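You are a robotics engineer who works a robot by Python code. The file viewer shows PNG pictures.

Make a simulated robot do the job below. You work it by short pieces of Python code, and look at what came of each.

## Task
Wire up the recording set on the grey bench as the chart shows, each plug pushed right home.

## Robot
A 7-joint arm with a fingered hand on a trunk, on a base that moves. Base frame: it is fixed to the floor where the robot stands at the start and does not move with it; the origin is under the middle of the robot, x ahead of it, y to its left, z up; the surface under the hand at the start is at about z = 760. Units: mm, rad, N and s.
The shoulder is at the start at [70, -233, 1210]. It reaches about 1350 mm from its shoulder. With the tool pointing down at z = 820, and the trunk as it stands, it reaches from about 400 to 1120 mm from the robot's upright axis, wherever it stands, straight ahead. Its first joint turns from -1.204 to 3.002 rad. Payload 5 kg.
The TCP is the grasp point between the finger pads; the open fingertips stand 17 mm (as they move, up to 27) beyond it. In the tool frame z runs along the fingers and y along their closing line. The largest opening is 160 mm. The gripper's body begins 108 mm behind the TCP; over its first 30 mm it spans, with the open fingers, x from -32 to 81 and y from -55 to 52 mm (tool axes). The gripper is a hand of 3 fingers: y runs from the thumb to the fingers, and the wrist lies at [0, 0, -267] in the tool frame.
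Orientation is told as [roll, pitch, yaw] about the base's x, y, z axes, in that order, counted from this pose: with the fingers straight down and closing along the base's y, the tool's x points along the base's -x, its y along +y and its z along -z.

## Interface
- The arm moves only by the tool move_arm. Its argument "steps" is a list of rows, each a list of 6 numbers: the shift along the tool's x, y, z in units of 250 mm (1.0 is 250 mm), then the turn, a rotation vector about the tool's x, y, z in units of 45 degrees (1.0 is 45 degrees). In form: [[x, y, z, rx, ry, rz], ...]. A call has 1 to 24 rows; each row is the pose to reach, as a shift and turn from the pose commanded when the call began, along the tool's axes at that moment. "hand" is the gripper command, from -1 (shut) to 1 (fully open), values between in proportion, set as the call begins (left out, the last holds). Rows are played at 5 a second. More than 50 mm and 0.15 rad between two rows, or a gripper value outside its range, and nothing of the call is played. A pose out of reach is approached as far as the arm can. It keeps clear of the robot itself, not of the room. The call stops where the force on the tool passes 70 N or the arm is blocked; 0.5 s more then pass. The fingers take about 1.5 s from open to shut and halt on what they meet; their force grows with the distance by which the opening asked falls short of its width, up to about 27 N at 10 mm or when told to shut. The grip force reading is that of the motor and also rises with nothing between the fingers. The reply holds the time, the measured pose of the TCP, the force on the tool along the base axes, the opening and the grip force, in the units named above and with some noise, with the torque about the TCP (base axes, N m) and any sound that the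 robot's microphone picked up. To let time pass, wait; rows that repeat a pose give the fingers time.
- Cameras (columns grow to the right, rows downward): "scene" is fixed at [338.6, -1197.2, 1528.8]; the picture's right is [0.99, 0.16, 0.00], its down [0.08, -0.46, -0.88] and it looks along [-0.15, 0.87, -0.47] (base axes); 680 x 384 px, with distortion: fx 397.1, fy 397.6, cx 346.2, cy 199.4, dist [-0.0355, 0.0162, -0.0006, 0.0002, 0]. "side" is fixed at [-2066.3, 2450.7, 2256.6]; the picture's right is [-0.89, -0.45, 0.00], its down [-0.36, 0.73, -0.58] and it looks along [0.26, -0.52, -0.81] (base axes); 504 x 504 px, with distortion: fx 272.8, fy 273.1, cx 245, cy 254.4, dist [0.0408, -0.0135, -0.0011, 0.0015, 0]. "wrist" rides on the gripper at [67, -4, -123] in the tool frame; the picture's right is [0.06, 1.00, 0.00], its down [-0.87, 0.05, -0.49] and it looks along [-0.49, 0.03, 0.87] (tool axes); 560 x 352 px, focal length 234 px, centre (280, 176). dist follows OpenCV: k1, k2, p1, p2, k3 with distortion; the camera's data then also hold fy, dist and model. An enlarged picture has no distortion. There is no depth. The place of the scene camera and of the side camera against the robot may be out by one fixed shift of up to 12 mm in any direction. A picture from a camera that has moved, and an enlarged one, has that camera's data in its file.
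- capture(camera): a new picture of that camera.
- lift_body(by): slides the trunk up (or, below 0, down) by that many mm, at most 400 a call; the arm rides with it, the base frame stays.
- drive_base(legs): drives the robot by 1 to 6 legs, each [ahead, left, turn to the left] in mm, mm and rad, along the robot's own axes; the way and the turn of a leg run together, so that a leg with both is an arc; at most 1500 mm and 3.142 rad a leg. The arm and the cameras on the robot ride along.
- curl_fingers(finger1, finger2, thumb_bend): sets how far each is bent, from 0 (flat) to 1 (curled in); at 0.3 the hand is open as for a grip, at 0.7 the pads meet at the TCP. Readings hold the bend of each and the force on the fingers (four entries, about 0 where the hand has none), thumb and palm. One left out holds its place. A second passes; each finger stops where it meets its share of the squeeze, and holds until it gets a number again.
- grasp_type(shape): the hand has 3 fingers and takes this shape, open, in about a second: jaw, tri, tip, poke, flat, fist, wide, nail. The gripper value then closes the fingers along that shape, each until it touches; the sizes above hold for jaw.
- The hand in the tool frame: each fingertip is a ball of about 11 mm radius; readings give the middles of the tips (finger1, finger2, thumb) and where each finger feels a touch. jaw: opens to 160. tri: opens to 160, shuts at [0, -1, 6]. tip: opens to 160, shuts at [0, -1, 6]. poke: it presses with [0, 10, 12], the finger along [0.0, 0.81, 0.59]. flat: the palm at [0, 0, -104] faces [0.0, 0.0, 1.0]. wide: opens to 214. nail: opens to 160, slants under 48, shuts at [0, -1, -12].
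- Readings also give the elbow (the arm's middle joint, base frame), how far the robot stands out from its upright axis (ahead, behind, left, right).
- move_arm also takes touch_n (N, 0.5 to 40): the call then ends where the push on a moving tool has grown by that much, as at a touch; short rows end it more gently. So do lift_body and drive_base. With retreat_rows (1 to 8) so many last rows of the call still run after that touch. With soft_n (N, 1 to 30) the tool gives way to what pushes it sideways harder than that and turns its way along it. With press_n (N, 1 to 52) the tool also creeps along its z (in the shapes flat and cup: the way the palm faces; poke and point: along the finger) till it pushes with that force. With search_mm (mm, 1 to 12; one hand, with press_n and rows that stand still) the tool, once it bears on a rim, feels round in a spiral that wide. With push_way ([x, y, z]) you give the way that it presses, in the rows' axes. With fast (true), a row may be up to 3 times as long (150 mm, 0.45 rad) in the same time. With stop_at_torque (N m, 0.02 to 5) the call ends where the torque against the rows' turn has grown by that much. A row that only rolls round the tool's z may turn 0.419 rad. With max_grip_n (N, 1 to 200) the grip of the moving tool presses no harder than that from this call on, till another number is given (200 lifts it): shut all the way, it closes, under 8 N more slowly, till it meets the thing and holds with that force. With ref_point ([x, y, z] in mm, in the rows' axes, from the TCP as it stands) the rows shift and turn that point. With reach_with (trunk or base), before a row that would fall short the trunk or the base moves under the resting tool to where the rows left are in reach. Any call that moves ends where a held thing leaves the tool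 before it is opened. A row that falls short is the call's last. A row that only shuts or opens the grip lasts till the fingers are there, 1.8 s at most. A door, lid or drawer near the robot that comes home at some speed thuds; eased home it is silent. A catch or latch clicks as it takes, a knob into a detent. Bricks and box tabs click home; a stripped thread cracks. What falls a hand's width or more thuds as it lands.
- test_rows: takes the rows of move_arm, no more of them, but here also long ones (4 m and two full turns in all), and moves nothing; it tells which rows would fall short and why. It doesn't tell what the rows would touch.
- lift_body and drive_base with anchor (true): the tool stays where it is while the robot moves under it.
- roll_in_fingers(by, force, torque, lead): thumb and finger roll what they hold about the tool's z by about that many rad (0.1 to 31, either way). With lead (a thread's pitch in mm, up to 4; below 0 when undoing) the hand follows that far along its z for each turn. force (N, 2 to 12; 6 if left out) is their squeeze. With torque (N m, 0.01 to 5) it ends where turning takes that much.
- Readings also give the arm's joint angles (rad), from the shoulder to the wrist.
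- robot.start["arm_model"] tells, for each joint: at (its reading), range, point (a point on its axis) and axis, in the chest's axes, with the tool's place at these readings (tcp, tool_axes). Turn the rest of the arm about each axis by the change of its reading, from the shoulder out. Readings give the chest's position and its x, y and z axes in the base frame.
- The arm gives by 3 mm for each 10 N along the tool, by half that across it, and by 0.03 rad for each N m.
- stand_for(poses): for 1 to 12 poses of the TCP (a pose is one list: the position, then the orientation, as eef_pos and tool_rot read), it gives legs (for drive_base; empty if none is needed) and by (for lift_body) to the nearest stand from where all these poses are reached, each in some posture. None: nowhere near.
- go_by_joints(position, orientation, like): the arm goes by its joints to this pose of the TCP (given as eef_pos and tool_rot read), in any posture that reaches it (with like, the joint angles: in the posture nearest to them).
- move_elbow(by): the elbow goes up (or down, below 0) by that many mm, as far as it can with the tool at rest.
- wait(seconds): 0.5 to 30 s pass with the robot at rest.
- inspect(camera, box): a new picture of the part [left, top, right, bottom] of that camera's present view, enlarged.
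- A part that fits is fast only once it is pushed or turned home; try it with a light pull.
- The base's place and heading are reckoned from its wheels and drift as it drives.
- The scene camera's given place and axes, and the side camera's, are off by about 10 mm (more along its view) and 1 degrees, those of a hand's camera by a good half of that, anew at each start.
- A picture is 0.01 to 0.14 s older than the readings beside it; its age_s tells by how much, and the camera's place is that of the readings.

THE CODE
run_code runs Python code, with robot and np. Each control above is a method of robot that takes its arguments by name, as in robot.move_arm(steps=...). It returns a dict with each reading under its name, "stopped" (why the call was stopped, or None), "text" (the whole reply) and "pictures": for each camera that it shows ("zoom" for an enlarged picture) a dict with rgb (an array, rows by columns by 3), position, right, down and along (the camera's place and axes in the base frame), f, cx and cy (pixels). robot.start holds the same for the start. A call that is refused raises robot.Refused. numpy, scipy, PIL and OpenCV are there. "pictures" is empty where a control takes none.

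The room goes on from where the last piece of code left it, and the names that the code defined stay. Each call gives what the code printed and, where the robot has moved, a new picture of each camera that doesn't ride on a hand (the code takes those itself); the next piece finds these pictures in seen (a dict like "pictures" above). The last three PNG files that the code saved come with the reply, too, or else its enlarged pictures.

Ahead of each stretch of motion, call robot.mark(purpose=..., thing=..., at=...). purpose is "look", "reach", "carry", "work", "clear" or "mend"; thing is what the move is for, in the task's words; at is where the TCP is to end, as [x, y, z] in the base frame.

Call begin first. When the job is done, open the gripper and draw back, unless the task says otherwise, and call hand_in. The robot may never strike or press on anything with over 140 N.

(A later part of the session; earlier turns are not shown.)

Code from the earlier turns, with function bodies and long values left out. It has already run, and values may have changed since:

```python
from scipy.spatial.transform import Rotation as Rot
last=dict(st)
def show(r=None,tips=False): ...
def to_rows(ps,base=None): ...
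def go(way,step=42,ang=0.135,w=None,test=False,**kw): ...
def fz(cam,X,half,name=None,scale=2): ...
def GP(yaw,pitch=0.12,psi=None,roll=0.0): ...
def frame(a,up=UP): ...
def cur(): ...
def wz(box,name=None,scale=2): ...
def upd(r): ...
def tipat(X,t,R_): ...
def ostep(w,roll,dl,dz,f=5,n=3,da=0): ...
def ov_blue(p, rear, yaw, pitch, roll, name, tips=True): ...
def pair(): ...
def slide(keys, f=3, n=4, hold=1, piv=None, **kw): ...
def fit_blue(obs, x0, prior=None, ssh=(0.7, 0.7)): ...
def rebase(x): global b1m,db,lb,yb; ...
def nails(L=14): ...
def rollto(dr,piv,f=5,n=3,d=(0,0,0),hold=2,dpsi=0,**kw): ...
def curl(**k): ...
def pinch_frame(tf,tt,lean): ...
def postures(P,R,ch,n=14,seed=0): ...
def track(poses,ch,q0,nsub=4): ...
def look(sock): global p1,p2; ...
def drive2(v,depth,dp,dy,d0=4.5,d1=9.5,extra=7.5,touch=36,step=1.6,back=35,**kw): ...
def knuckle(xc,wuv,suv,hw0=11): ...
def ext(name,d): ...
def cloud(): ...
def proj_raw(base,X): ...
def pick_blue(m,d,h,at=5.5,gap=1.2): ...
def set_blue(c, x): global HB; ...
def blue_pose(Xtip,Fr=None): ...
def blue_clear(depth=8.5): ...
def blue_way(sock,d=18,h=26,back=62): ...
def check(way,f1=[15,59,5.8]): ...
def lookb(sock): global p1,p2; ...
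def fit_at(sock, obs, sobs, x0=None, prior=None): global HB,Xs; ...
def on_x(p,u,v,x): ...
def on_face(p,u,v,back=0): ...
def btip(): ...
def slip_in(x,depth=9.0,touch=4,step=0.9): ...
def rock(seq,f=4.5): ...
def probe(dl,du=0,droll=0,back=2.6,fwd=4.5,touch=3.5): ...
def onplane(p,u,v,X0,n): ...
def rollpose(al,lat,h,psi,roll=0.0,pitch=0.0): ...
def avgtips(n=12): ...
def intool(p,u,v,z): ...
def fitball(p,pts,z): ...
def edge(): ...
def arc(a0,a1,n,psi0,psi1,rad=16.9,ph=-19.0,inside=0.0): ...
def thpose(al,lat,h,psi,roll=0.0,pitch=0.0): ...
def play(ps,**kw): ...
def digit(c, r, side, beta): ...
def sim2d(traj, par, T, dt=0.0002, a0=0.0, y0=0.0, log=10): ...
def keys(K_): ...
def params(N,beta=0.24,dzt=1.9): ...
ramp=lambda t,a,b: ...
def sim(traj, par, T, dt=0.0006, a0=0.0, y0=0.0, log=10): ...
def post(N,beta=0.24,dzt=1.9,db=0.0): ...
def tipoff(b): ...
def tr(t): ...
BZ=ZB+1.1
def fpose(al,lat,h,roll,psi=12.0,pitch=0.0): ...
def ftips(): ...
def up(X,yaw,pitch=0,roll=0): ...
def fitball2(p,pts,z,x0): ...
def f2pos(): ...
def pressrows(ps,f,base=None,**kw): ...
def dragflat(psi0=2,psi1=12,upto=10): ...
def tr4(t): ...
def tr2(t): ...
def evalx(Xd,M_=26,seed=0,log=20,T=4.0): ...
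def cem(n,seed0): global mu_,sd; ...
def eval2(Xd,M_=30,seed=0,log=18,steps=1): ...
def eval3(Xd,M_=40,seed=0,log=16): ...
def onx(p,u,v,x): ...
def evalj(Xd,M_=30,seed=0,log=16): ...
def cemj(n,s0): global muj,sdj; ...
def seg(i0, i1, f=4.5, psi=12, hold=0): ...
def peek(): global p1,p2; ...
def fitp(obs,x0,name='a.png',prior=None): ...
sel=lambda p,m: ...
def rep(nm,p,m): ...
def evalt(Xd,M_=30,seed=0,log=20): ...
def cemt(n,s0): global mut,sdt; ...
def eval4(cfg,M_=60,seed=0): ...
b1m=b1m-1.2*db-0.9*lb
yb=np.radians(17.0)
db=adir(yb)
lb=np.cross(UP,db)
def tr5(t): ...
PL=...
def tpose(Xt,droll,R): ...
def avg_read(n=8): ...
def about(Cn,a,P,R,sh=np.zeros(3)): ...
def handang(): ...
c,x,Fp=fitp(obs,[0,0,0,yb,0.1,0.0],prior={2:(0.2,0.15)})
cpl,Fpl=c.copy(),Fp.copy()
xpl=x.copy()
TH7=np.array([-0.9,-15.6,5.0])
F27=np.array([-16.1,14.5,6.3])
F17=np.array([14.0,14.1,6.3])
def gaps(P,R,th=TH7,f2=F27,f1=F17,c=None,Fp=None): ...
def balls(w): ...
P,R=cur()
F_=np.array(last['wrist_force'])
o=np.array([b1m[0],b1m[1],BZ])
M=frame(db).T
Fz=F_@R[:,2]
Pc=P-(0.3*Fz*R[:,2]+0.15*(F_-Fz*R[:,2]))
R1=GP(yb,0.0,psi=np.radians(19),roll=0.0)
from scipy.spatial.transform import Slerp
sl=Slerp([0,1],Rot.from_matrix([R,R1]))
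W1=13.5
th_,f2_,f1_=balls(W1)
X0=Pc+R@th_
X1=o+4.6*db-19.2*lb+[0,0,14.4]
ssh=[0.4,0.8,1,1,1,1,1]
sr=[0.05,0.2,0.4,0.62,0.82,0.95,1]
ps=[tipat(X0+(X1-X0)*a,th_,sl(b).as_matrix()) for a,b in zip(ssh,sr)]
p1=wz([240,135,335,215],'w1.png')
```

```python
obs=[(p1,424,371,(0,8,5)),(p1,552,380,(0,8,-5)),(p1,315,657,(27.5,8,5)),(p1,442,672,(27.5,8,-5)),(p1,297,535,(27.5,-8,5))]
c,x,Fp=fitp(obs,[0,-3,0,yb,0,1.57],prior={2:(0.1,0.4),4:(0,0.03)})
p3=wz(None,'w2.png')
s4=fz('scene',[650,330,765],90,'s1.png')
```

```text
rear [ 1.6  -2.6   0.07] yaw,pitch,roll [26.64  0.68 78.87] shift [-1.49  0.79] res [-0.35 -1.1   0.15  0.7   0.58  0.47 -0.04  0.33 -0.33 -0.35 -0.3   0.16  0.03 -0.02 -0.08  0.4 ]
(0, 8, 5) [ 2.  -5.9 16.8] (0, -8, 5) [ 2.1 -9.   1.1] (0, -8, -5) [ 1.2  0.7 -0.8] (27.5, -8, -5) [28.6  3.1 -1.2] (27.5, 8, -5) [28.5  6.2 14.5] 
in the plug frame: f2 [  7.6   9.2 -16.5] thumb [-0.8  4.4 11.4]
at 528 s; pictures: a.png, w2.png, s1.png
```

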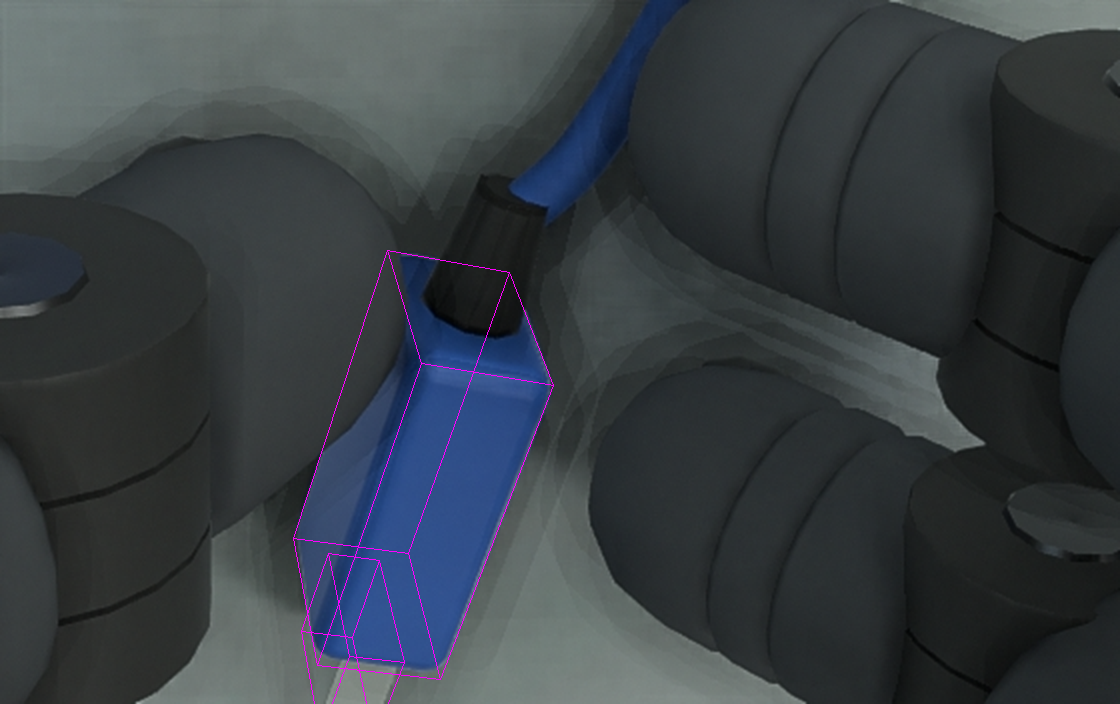

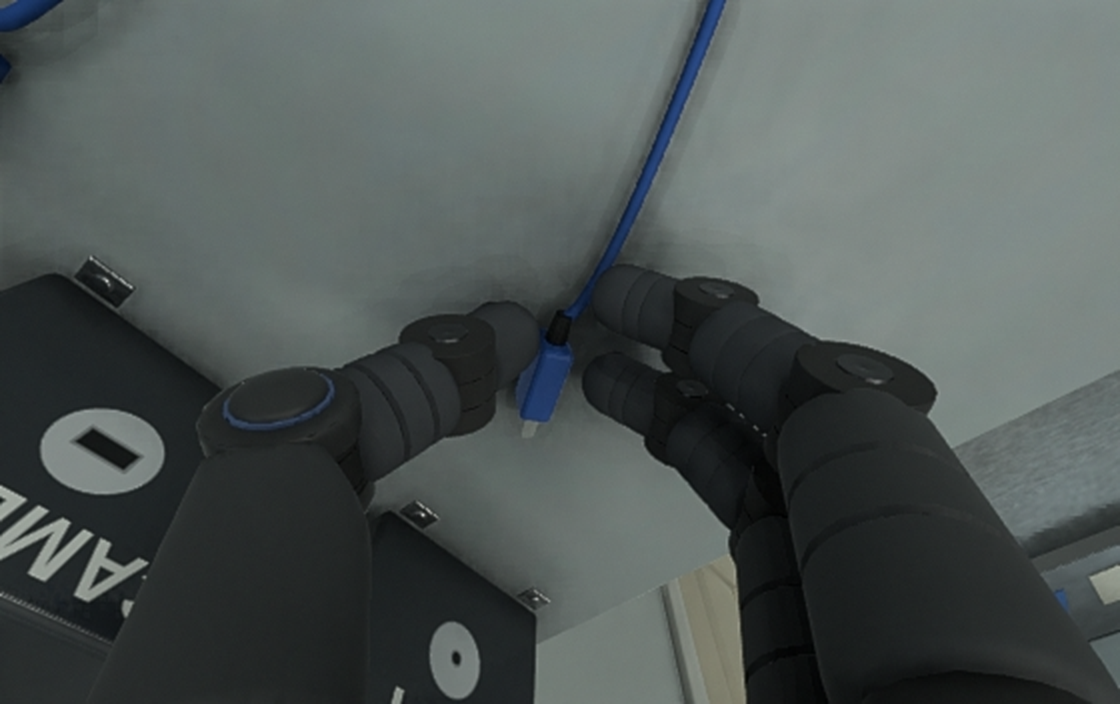

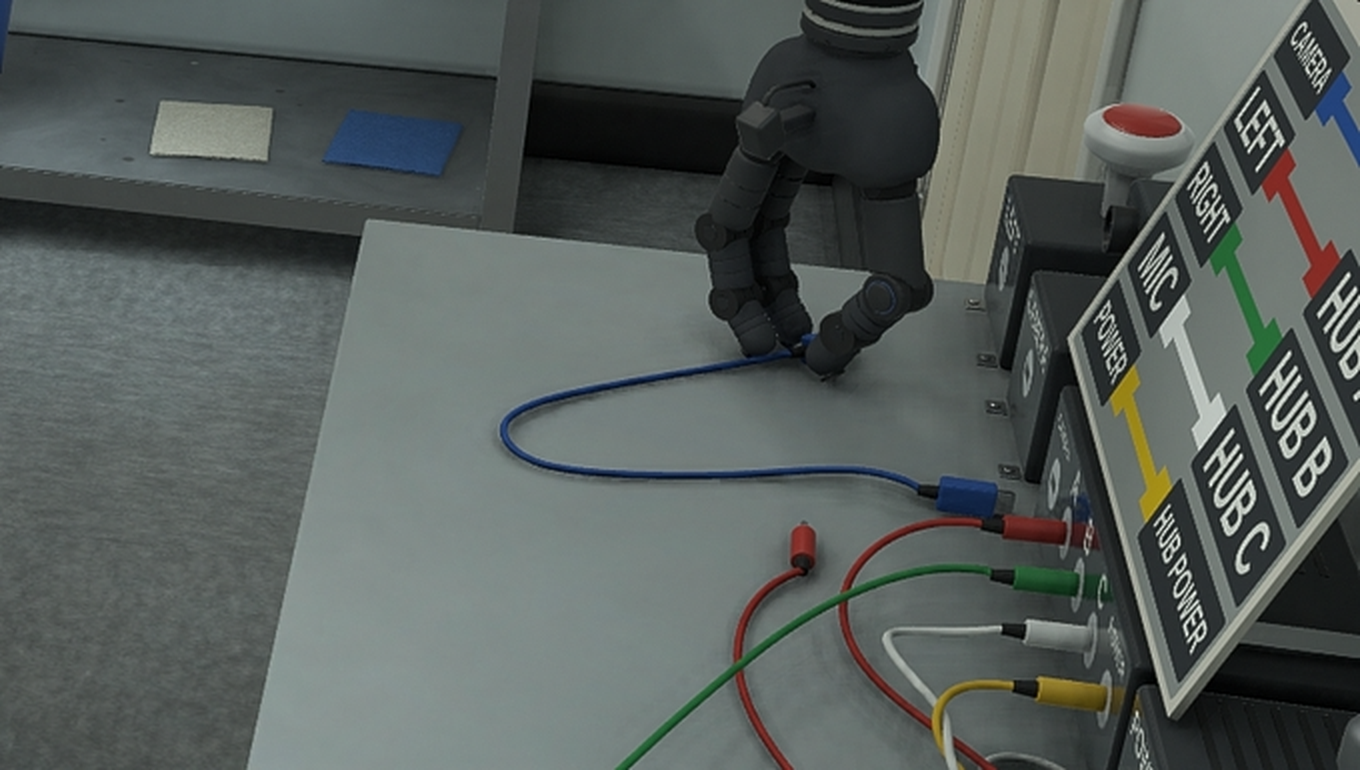

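```python
x_=x.copy(); x_[1]=-4.0; x_[2]=0; rebase(x_); print(b1m,np.degrees(yb))
F2=np.array([-16.1,10.6,5.7]); TH=np.array([-1.0,-11.3,5.0])   # balls when shut
P,R=cur()
Ph,Rh=fpose(11.5,-2.5,33.5,0.13,psi=20)
robot.mark(purpose='mend',thing='blue plug (sprang back on edge; roll it flat again)',at=[float(v) for v in Ph])
go([(P+[0,0,15]+1.0*lb,R),(Ph,Rh)],step=8)
ftips()
p1=wz([240,125,335,205],'w1.png'); p2=fz('scene',b1m+10*db+[0,0,8],13,'s1.png')
```

```text
[728.28 381.39 768.3 ] 26.64130719228837
t 529.8 pos [733.5, 352.4, 797.8] rot [0.124, -0.046, 0.813] F [0.5, 0.4, 0.7] T [0.0, 0.0, 0.0] w 13.3 grip 0.0 stop None
   q [1.751, 0.866, -2.009, 1.388, -1.285, 0.293, -0.298] tips [[15.7, 17.6, 5.9], [-15.0, 16.3, 7.0], [-0.1, -18.9, 4.7]] ff [0.1, 0.0, 0.0, 0.0, 0.0, 0.1]
tips (along,left,h) [array([-21.91,  -7.8 ,  34.19]), array([ 7.36,  1.63, 34.37]), array([  5.52, -36.52,  31.62])] touch []
at 530 s; pictures: scene, side, w1.png, s1.png
```

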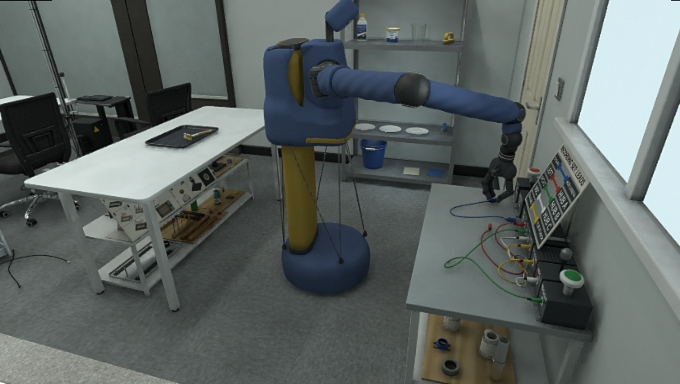

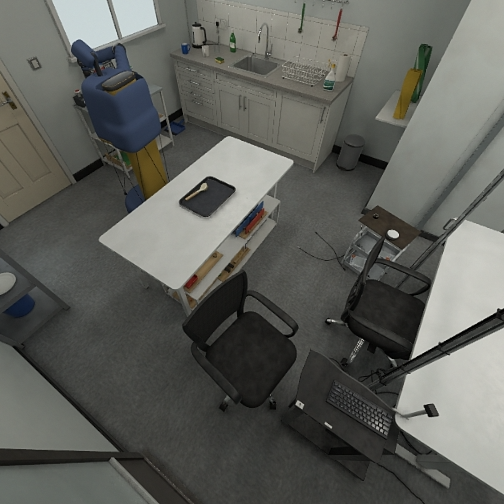

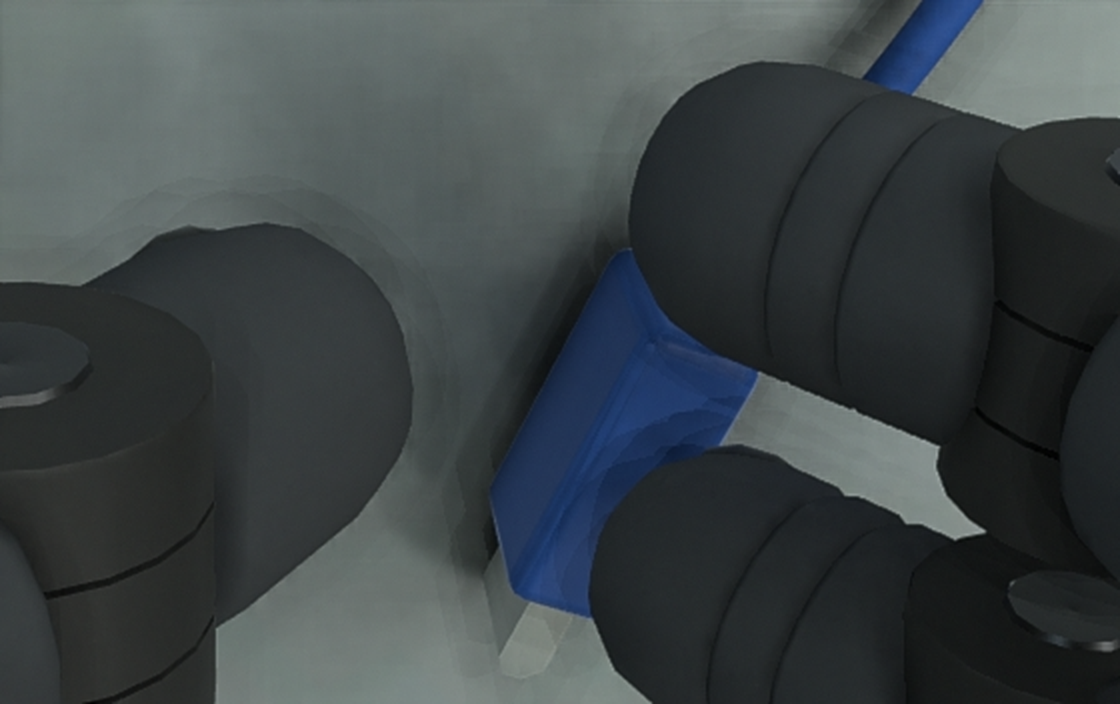

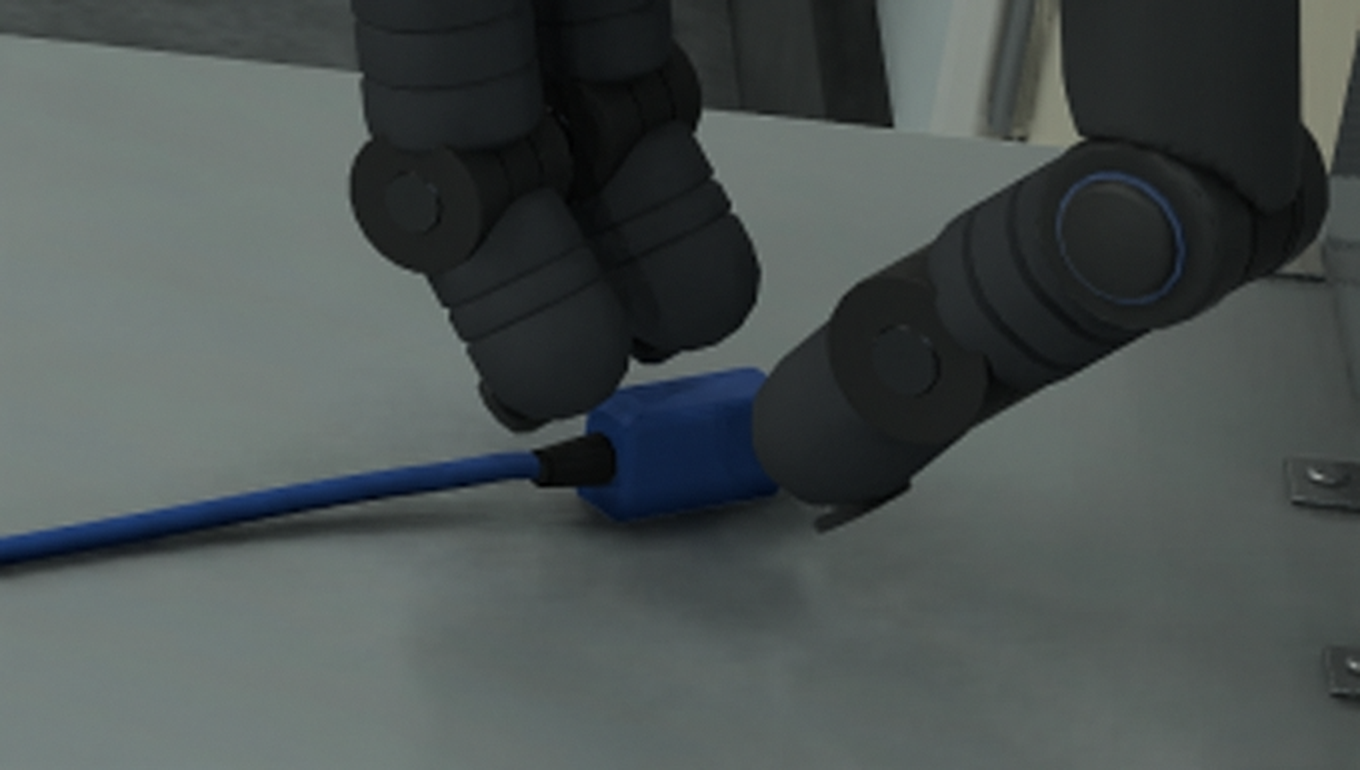

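```python
obs=[(p1,652,343,(0,8,5)),(p1,762,374,(0,8,-5)),(p1,511,594,(27.5,8,5)),(p1,487,490,(27.5,-8,5)),(p1,620,245,(0,-8,5)),(p1,498,670,(36.5,6.5,2.25)),(p1,542,683,(36.5,6.5,-2.25))]
c,x,Fp=fitp(obs,[0,0,0,yb,0,1.57],prior={2:(0.0,0.4),4:(0,0.03)})
rebase(x); print(b1m,np.degrees(yb)); handang(); f2pos()
print(PL)
```

```text
rear [-1.13  0.88 -0.03] yaw,pitch,roll [26.6   1.25 89.17] shift [-1.49  0.79] res [ 0.31 -0.67 -0.04  0.13  0.18  0.56  0.33  0.19 -0.26 -0.17 -0.36  0.09 -0.14 -0.08 -0.3   0.16  0.03 -0.02 -0.08  0.73]
(0, 8, 5) [-1.  -4.  15.9] (0, -8, 5) [-1.3 -4.2 -0.1] (0, -8, -5) [-1.3  5.8 -0.2] (27.5, -8, -5) [26.2  5.7 -0.8] (27.5, 8, -5) [26.5  6.  15.2] 
in the plug frame: f2 [10.9 27.3  4.7] thumb [ 4.4 24.1 30.3]
[726.88 381.66 768.3 ] 26.604236630553494
lean-back 0.001 psi 20.2 roll 0.132
f2 ball [11.5 -4.3 35. ]
{'T': [0, 2, 4, 6, 8, 10, 12, 14, 16], 'y': [0, 5.1, 10.6, 16.5, 23.2, 28.4, 33.8, 35.4, 34.2], 'z': [0, -0.5, -1.6, -3.5, -5.3, -6.8, -7.6, -8.4, -9.2], 'r': [0.21, 0.21, 0.21, 0.21, 0.15, 0.1, 0.08, 0.06, 0]}
at 530 s; pictures: a.png
```

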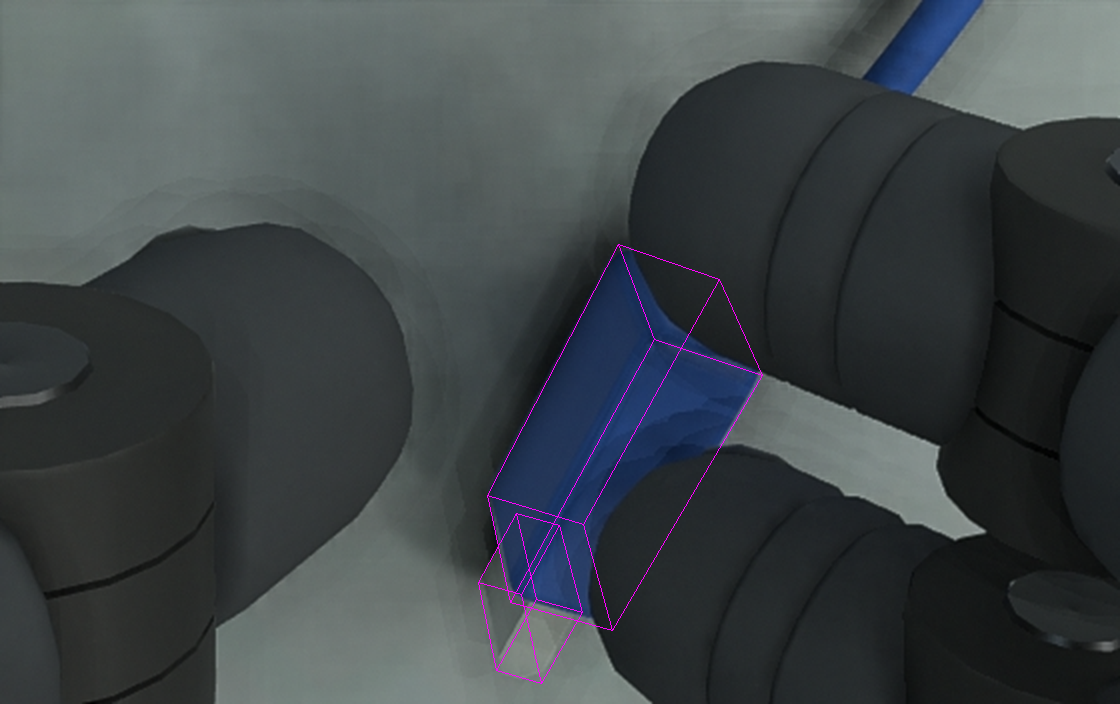

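```python
F2=np.array([-16.1,12.5,6.0]); TH=np.array([-1.1,-13.0,5.0])
Pq,Rq=fpose(10.0,-1.3,29.6,0.21,psi=20)
robot.mark(purpose='mend',thing='blue plug (roll it flat again)',at=[float(v) for v in Pq])
P,R=cur(); sl=Slerp([0,1],Rot.from_matrix([R,Rq]))
ps=[(P+(Pq-P)*a,sl(a).as_matrix()) for a in (0.4,0.8,1)]
r=upd(robot.move_arm(steps=to_rows(ps),hand=4.3/80-1)); show(); f2pos()
r=pressrows([cur()]*3,5)
p1=wz([240,125,335,205],'w1.png'); p2=fz('scene',b1m+10*db+[0,0,8],13,'s1.png')
print(frame(db).T@np.array(last['wrist_force']),last['bend']); handang()
```

```text
t 530.9 pos [732.7, 353.2, 790.6] rot [0.194, -0.066, 0.803] F [0.5, -0.9, 2.5] T [0.04, 0.0, -0.02] w 3.7 grip 0.1 stop None
   q [1.728, 0.86, -2.0, 1.337, -1.29, 0.368, -0.335] tips [[15.4, 11.4, 5.3], [-15.3, 9.0, 5.9], [-0.6, -9.6, 3.0]] ff [0.0, 2.5, 0.1, 0.0, 0.0, 0.0]
f2 ball [11.1 -1.1 29.4]
t 531.9 pos [733.5, 353.4, 791.1] rot [0.193, -0.069, 0.8] F [0.8, -1.2, 5.9] T [0.08, 0.04, -0.01] w 3.4 grip 0.1 stop None
   q [1.726, 0.86, -1.998, 1.333, -1.29, 0.372, -0.337] tips [[14.8, 12.0, 6.0], [-14.9, 11.8, 5.5], [-1.0, -13.7, 4.2]] ff [0.0, 5.6, 0.0, 0.0, 0.1, 0.0]
f2 ball [11.4 -1.9 29.6]
tips (along,left,h) [array([-17.53, -12.61,  27.41]), array([10.5 , -3.07, 29.9 ]), array([  6.02, -31.43,  25.29])] touch [None, array([ 5.17, -4.21, 16.69]), None]
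[ 0.18 -1.43  5.9 ] [0.69, 0.69, 0.69]
lean-back -0.001 psi 19.7 roll 0.207
at 532 s; pictures: scene, side, w1.png, s1.png
```

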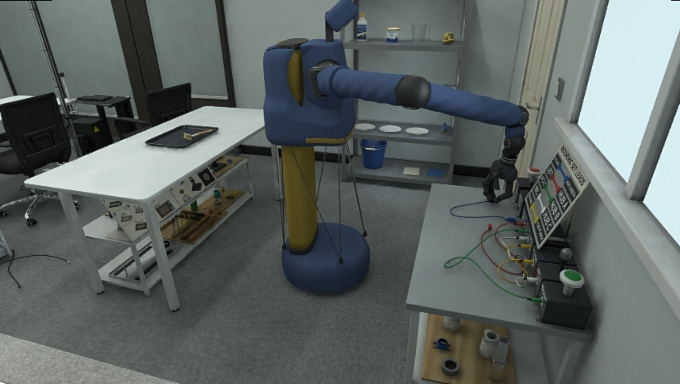

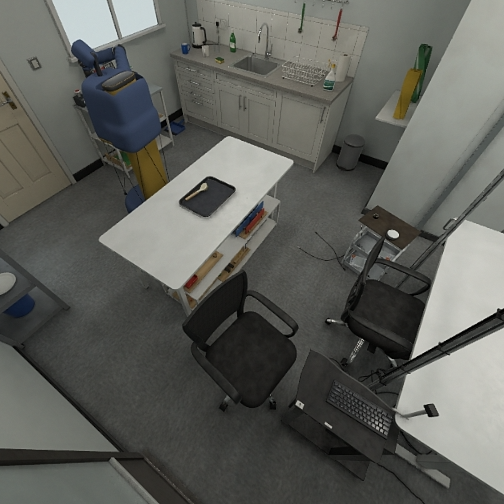

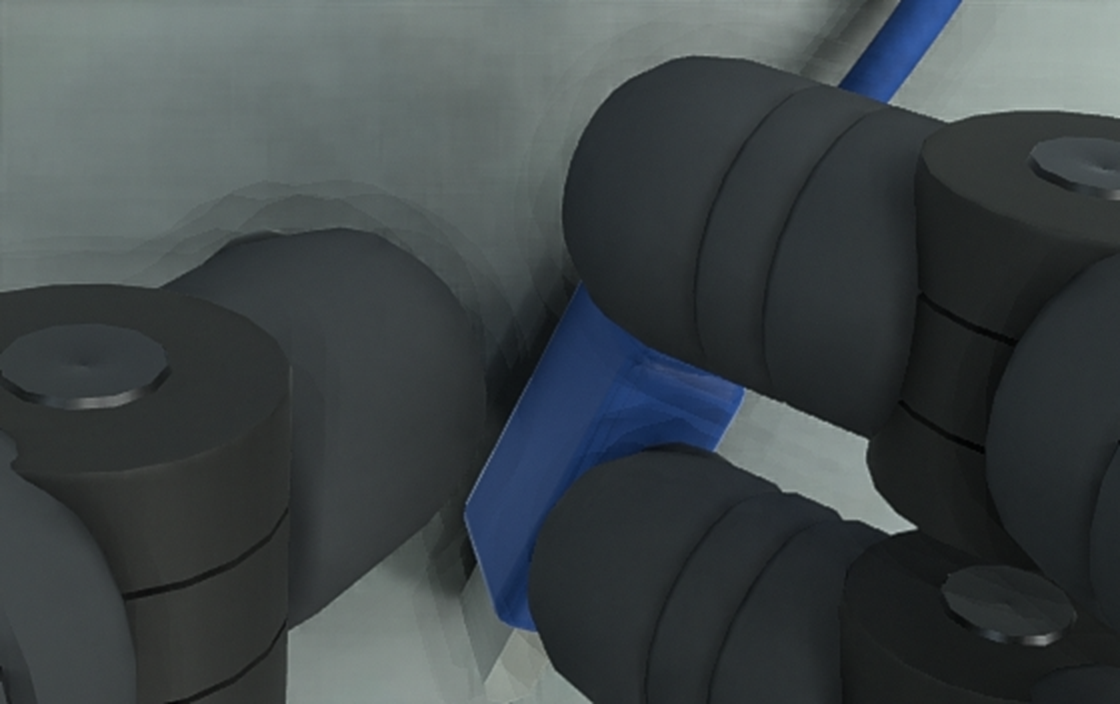

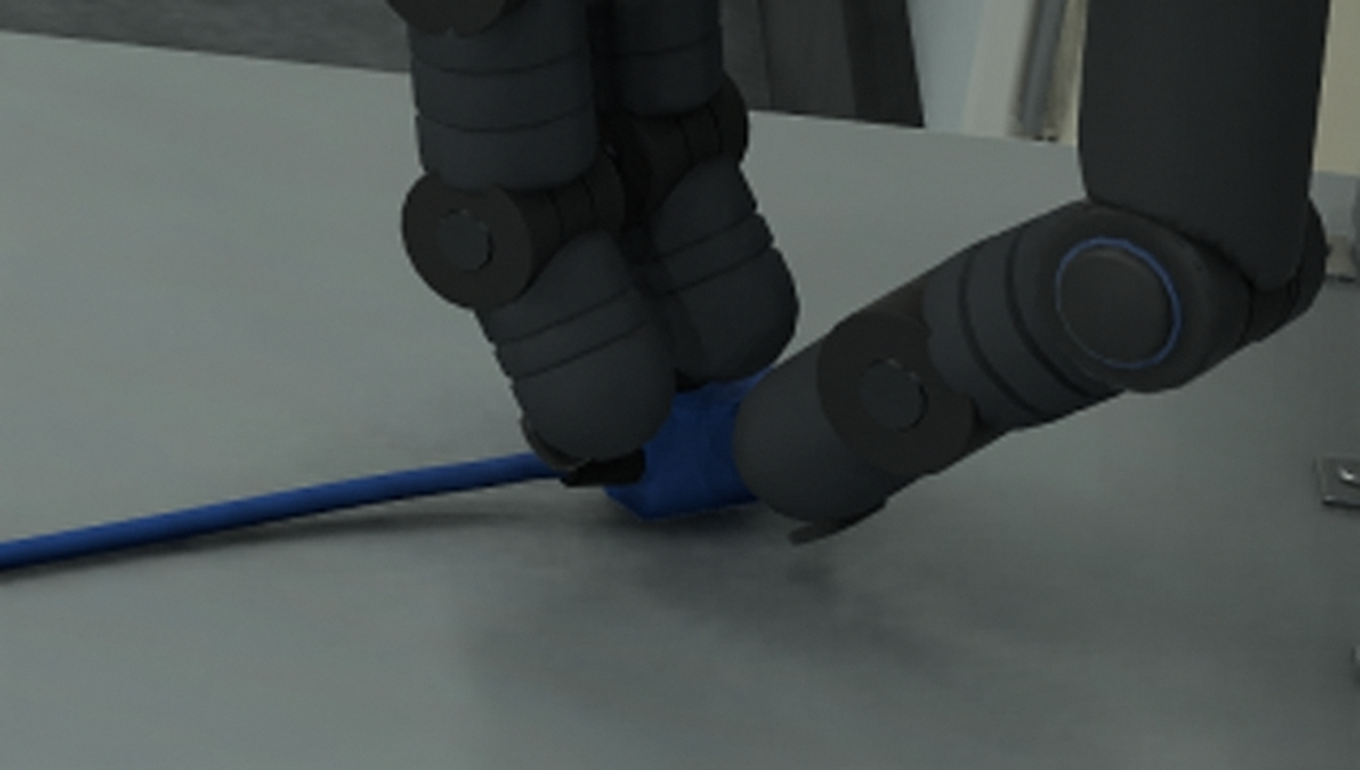

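```python
P,R=cur()
robot.mark(purpose='mend',thing='blue plug (roll it flat again)',at=[float(v) for v in P+28.4*lb+[0,0,-10]])
r=seg(0,10,f=9)
p1=wz([240,135,335,215],'w1.png'); p2=fz('scene',b1m+10*db+10*lb+[0,0,8],13,'s1.png')
print(frame(db).T@np.array(last['wrist_force']),last['bend']); handang()
```

```text
t 535.0 pos [721.2, 377.5, 783.9] rot [0.089, -0.035, 0.805] F [0.6, -3.8, 8.9] T [-0.09, -0.05, 0.0] w 5.0 grip 0.1 stop None
   q [1.728, 0.869, -1.988, 1.47, -1.271, 0.218, -0.209] tips [[14.8, 12.0, 6.0], [-14.8, 13.4, 5.9], [-1.0, -13.7, 4.2]] ff [0.4, 1.1, 0.1, 0.0, 8.8, 0.1]
f2 ball [11.2 25.5 19.1]
tips (along,left,h) [array([-17.71,  14.69,  18.01]), array([ 9.69, 25.91, 19.25]), array([ 5.82, -4.27, 18.06])] touch [array([-11.08,   9.17,  12.48]), array([ 9.89, 17.46, 14.62]), array([ 4.99,  3.19, 11.54])]
[-1.17 -3.67  8.9 ] [0.69, 0.69, 0.69]
lean-back 0.002 psi 19.7 roll 0.095
at 535 s; pictures: scene, side, w1.png, s1.png
```

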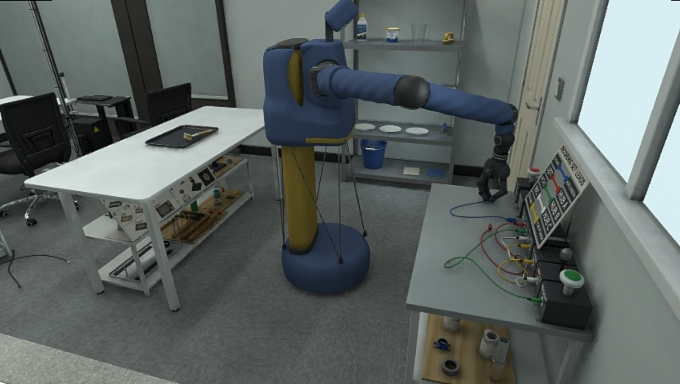

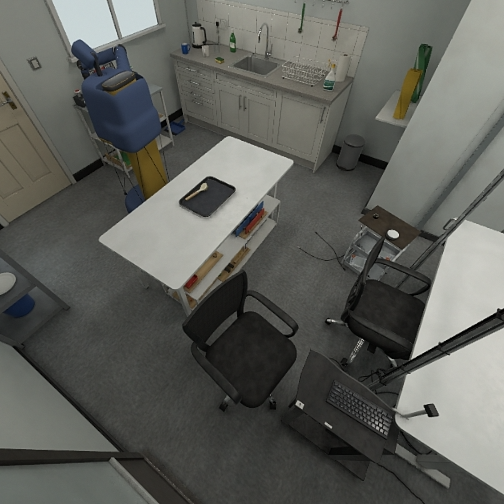

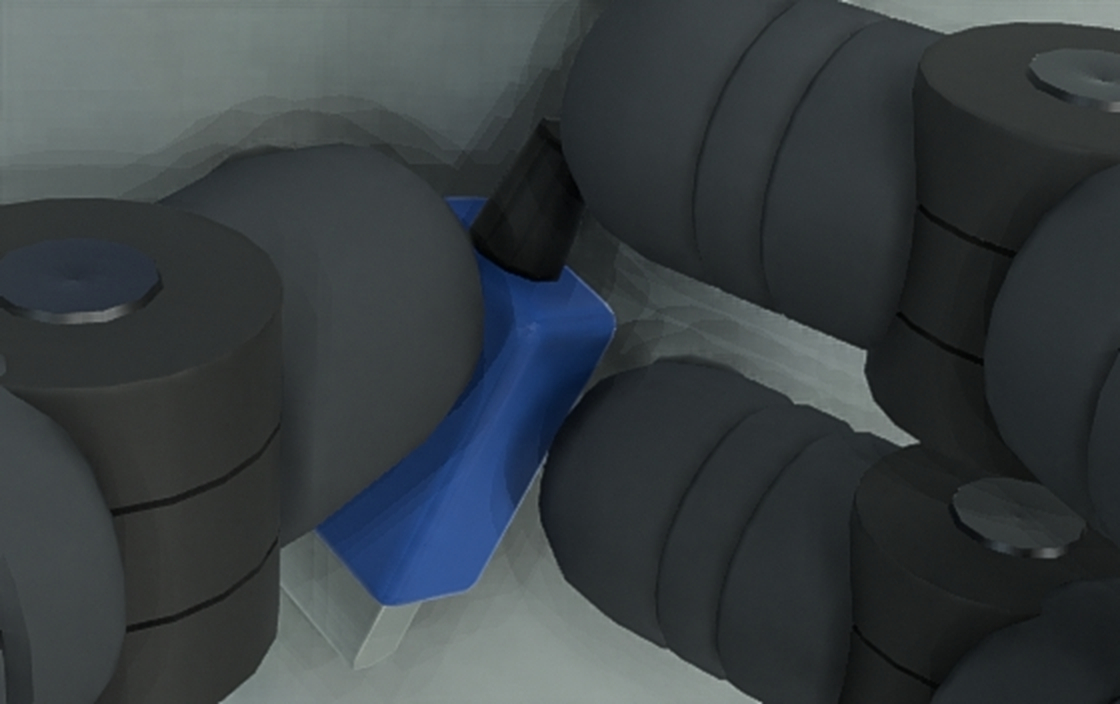

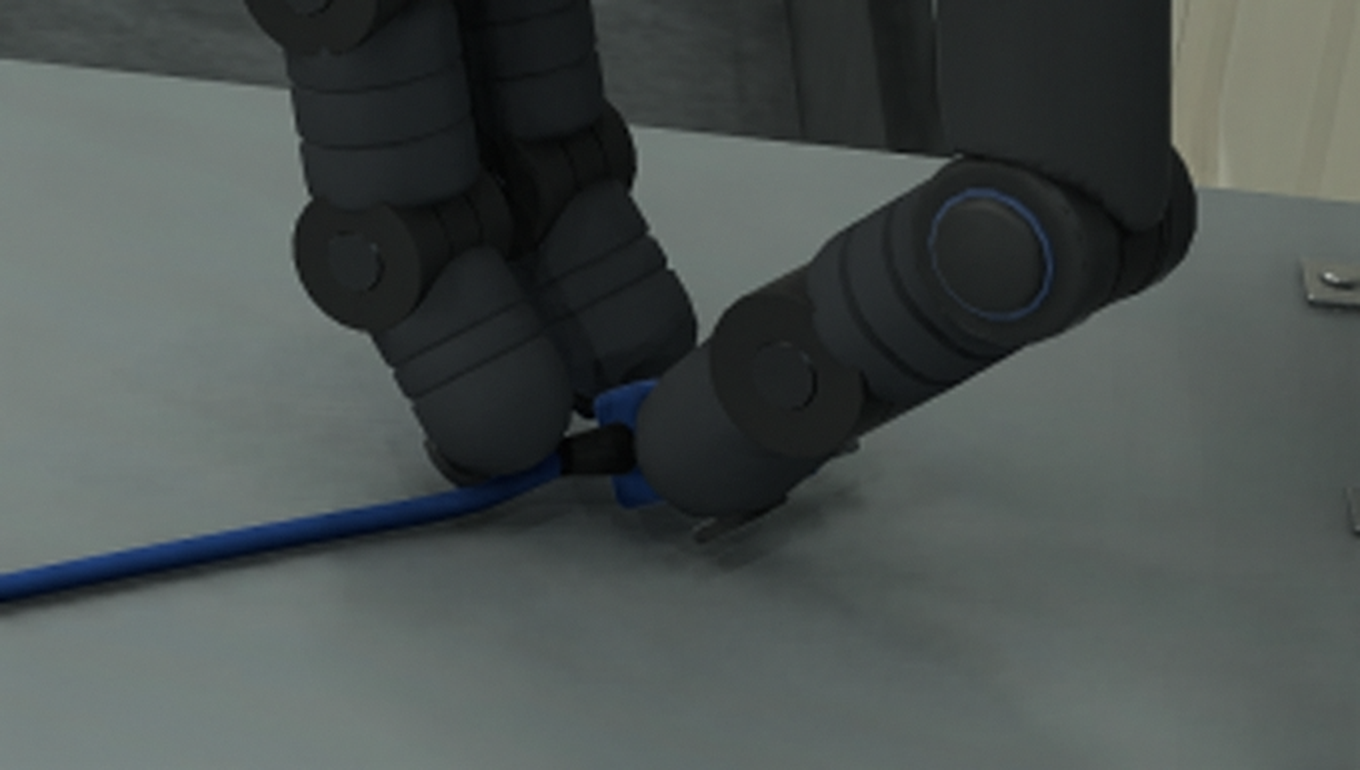

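```python
obs=[(p1,383,609,(27.5,8,5)),(p1,473,590,(27.5,8,-5)),(p1,531,330,(0,8,5)),(p1,618,316,(0,8,-5)),(p1,354,670,(36.5,6.5,2.25)),(p1,395,657,(36.5,6.5,-2.25))]
c,x,Fp=fitp(obs,[0,10,1,yb,0,0.9],prior={2:(1.4,0.7),4:(0,0.03)})
P,R=cur(); Xt=P+R@TH
ys=[1.0,2.2,3.4,4.6,5.8,7,8.2,9.4,10.6,11.8,13,14.2,15.4]
zs=[0.1,0.3,0.6,0.9,1.3,1.6,1.9,2.2,2.4,2.6,2.7,2.7,2.7]
rs=[-0.03,-0.065,-0.10,-0.135,-0.17,-0.195,-0.2,-0.2,-0.2,-0.2,-0.2,-0.2,-0.2]
ps=[tpose(Xt+y*lb+[0,0,z],r_,R) for y,z,r_ in zip(ys,zs,rs)]
robot.mark(purpose='mend',thing='blue plug (roll it flat again)',at=[float(v) for v in ps[-1][0]])
r=pressrows(ps,15)
p1=wz([240,135,335,215],'w1.png'); p2=fz('scene',b1m+10*db+20*lb+[0,0,8],13,'s1.png')
print(frame(db).T@np.array(last['wrist_force']),last['bend']); handang()
```

```text
rear [0.97 9.   1.28] yaw,pitch,roll [26.26  1.49 52.45] shift [-1.49  0.79] res [ 0.07  0.05 -0.18 -0.51 -0.04 -0.41  0.24  0.03  0.06  0.3  -0.15  0.6  -0.3   0.16  0.03 -0.02 -0.17  0.87]
(0, 8, 5) [ 1.2  9.9 18.6] (0, -8, 5) [0.8 0.2 5.9] (0, -8, -5) [ 0.7  8.1 -0.2] (27.5, -8, -5) [28.2  7.9 -0.9] (27.5, 8, -5) [28.6 17.7 11.8] 
in the plug frame: f2 [ 9.9 18.2 -6.9] thumb [ 4.6 -1.  14.9]
t 537.9 pos [713.9, 390.0, 782.2] rot [-0.108, 0.032, 0.802] F [4.8, -6.1, 18.5] T [-0.26, -0.22, -0.05] w 6.0 grip 6.4 stop None
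   q [1.747, 0.848, -2.009, 1.607, -1.288, -0.009, -0.059] tips [[15.0, 8.2, 5.1], [-14.9, 9.7, 5.5], [0.3, -13.2, 2.9]] ff [0.1, 0.1, 0.0, 0.1, 20.8, 0.0]
f2 ball [10.6 38.9 14.8]
tips (along,left,h) [array([-17.26,  24.61,  17.12]), array([10.43, 35.91, 15.63]), array([ 3.73,  9.7 , 21.16])] touch [None, None, array([ 4.75, 10.09, 11.16])]
[ 1.56 -7.6  18.5 ] [0.71, 0.71, 0.68]
lean-back 0.007 psi 19.5 roll -0.112
at 538 s; pictures: scene, side, a.png, w1.png, s1.png
```

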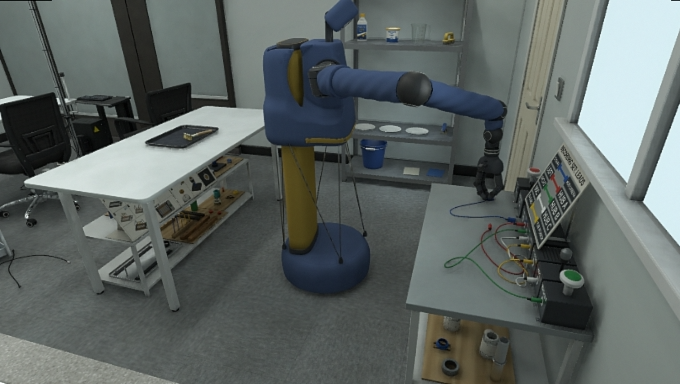

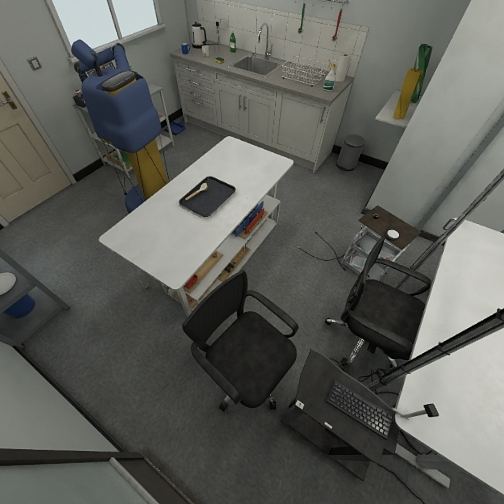

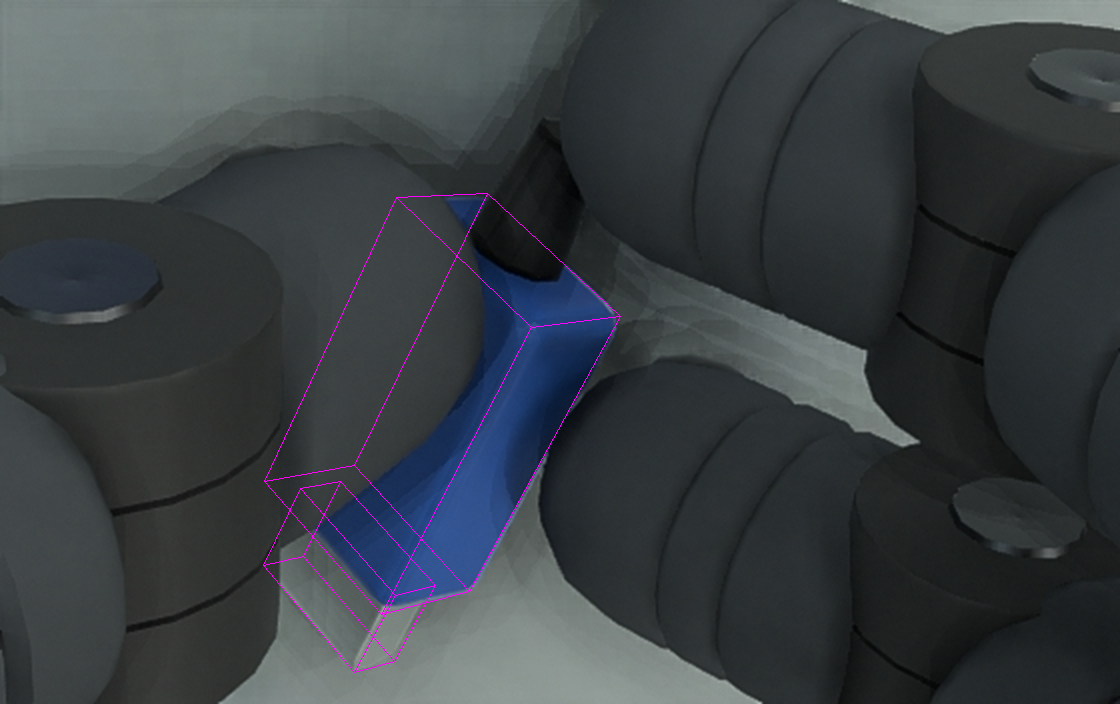

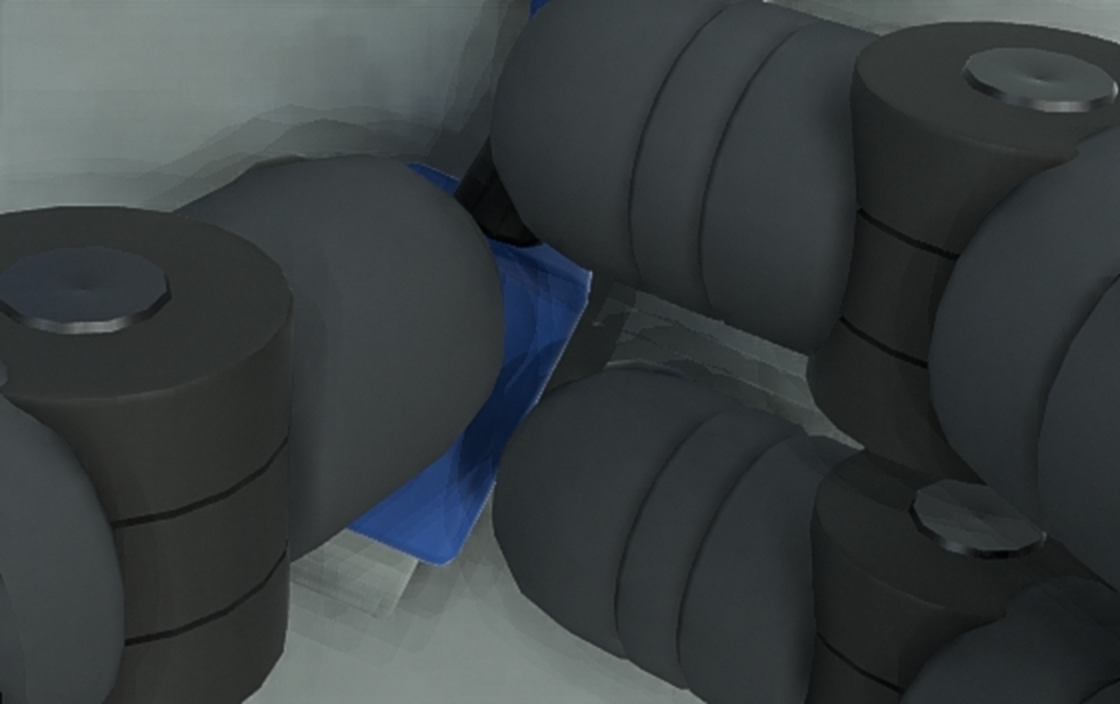

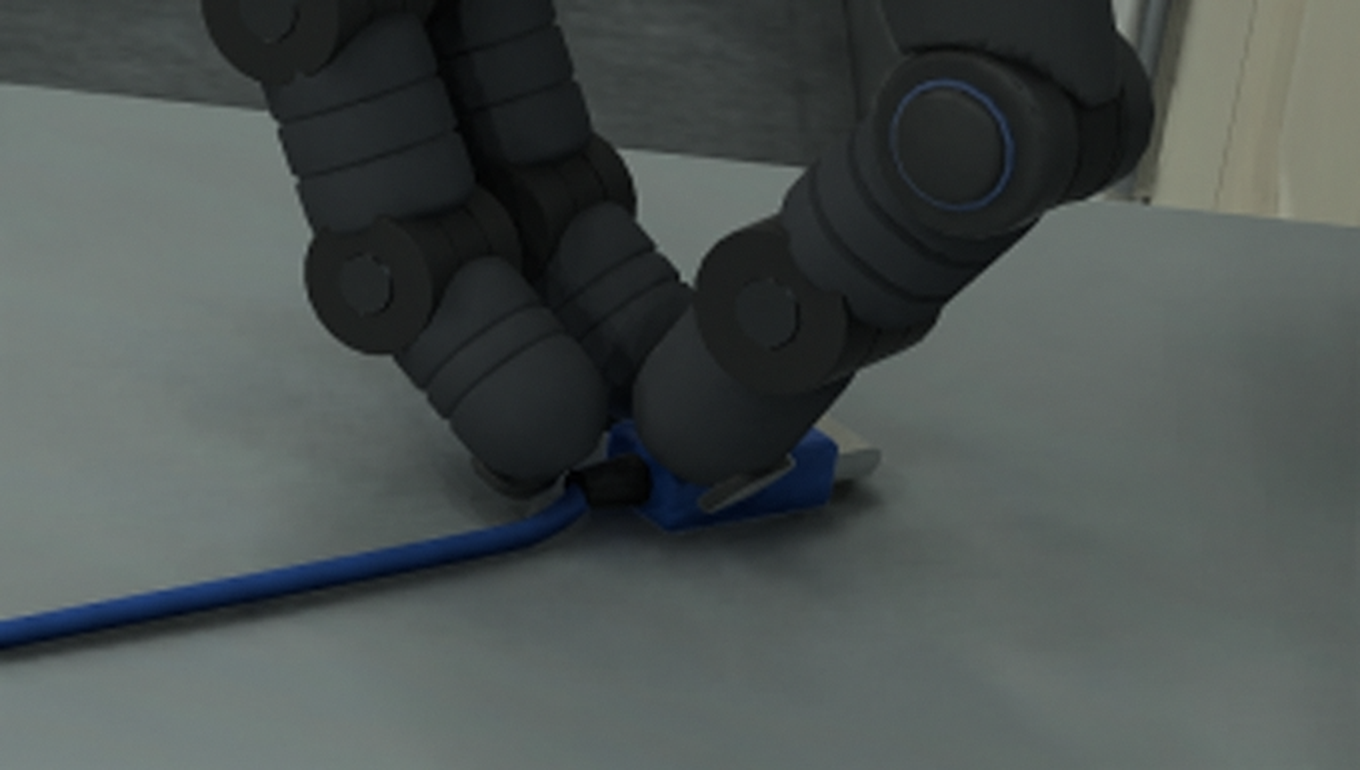

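```python
obs=[(p1,449,569,(27.5,8,5)),(p1,596,283,(0,8,5)),(p1,388,620,(36.5,6.5,2.25)),(p1,410,158,(0,-8,-5))]
c,x,Fp=fitp(obs,[0,20,-3,yb,0,0.0],prior={2:(-3,0.5),4:(0,0.03),5:(0,0.05)})
rebase(x); print(b1m,np.degrees(yb)); handang(); f2pos(); ftips()
```

```text
rear [-0.67 19.24 -3.04] yaw,pitch,roll [25.95 -0.26 -1.59] shift [-1.49  0.79] res [-0.29 -0.28 -0.34  0.83  0.52  0.58  0.11 -1.09 -0.3   0.16  0.03 -0.02 -0.09 -0.15 -0.55]
(0, 8, 5) [-0.6 27.4  9.6] (0, -8, 5) [-0.8 11.4 10.1] (0, -8, -5) [-0.7 11.1  0.1] (27.5, -8, -5) [26.8 10.8  0.2] (27.5, 8, -5) [26.9 26.8 -0.2] 
in the plug frame: f2 [11.1 19.5 10.4] thumb [ 5.8 -9.4 13.9]
[717.66 398.57 768.3 ] 25.94754464521202
lean-back 0.008 psi 20.2 roll -0.112
f2 ball [11.1 19.8 14.8]
tips (along,left,h) [array([-16.65,   5.18,  17.12]), array([10.9 , 16.79, 15.63]), array([ 4.5 , -9.49, 21.16])] touch [None, None, array([ 5.52, -9.09, 11.16])]
at 538 s; pictures: a.png
```

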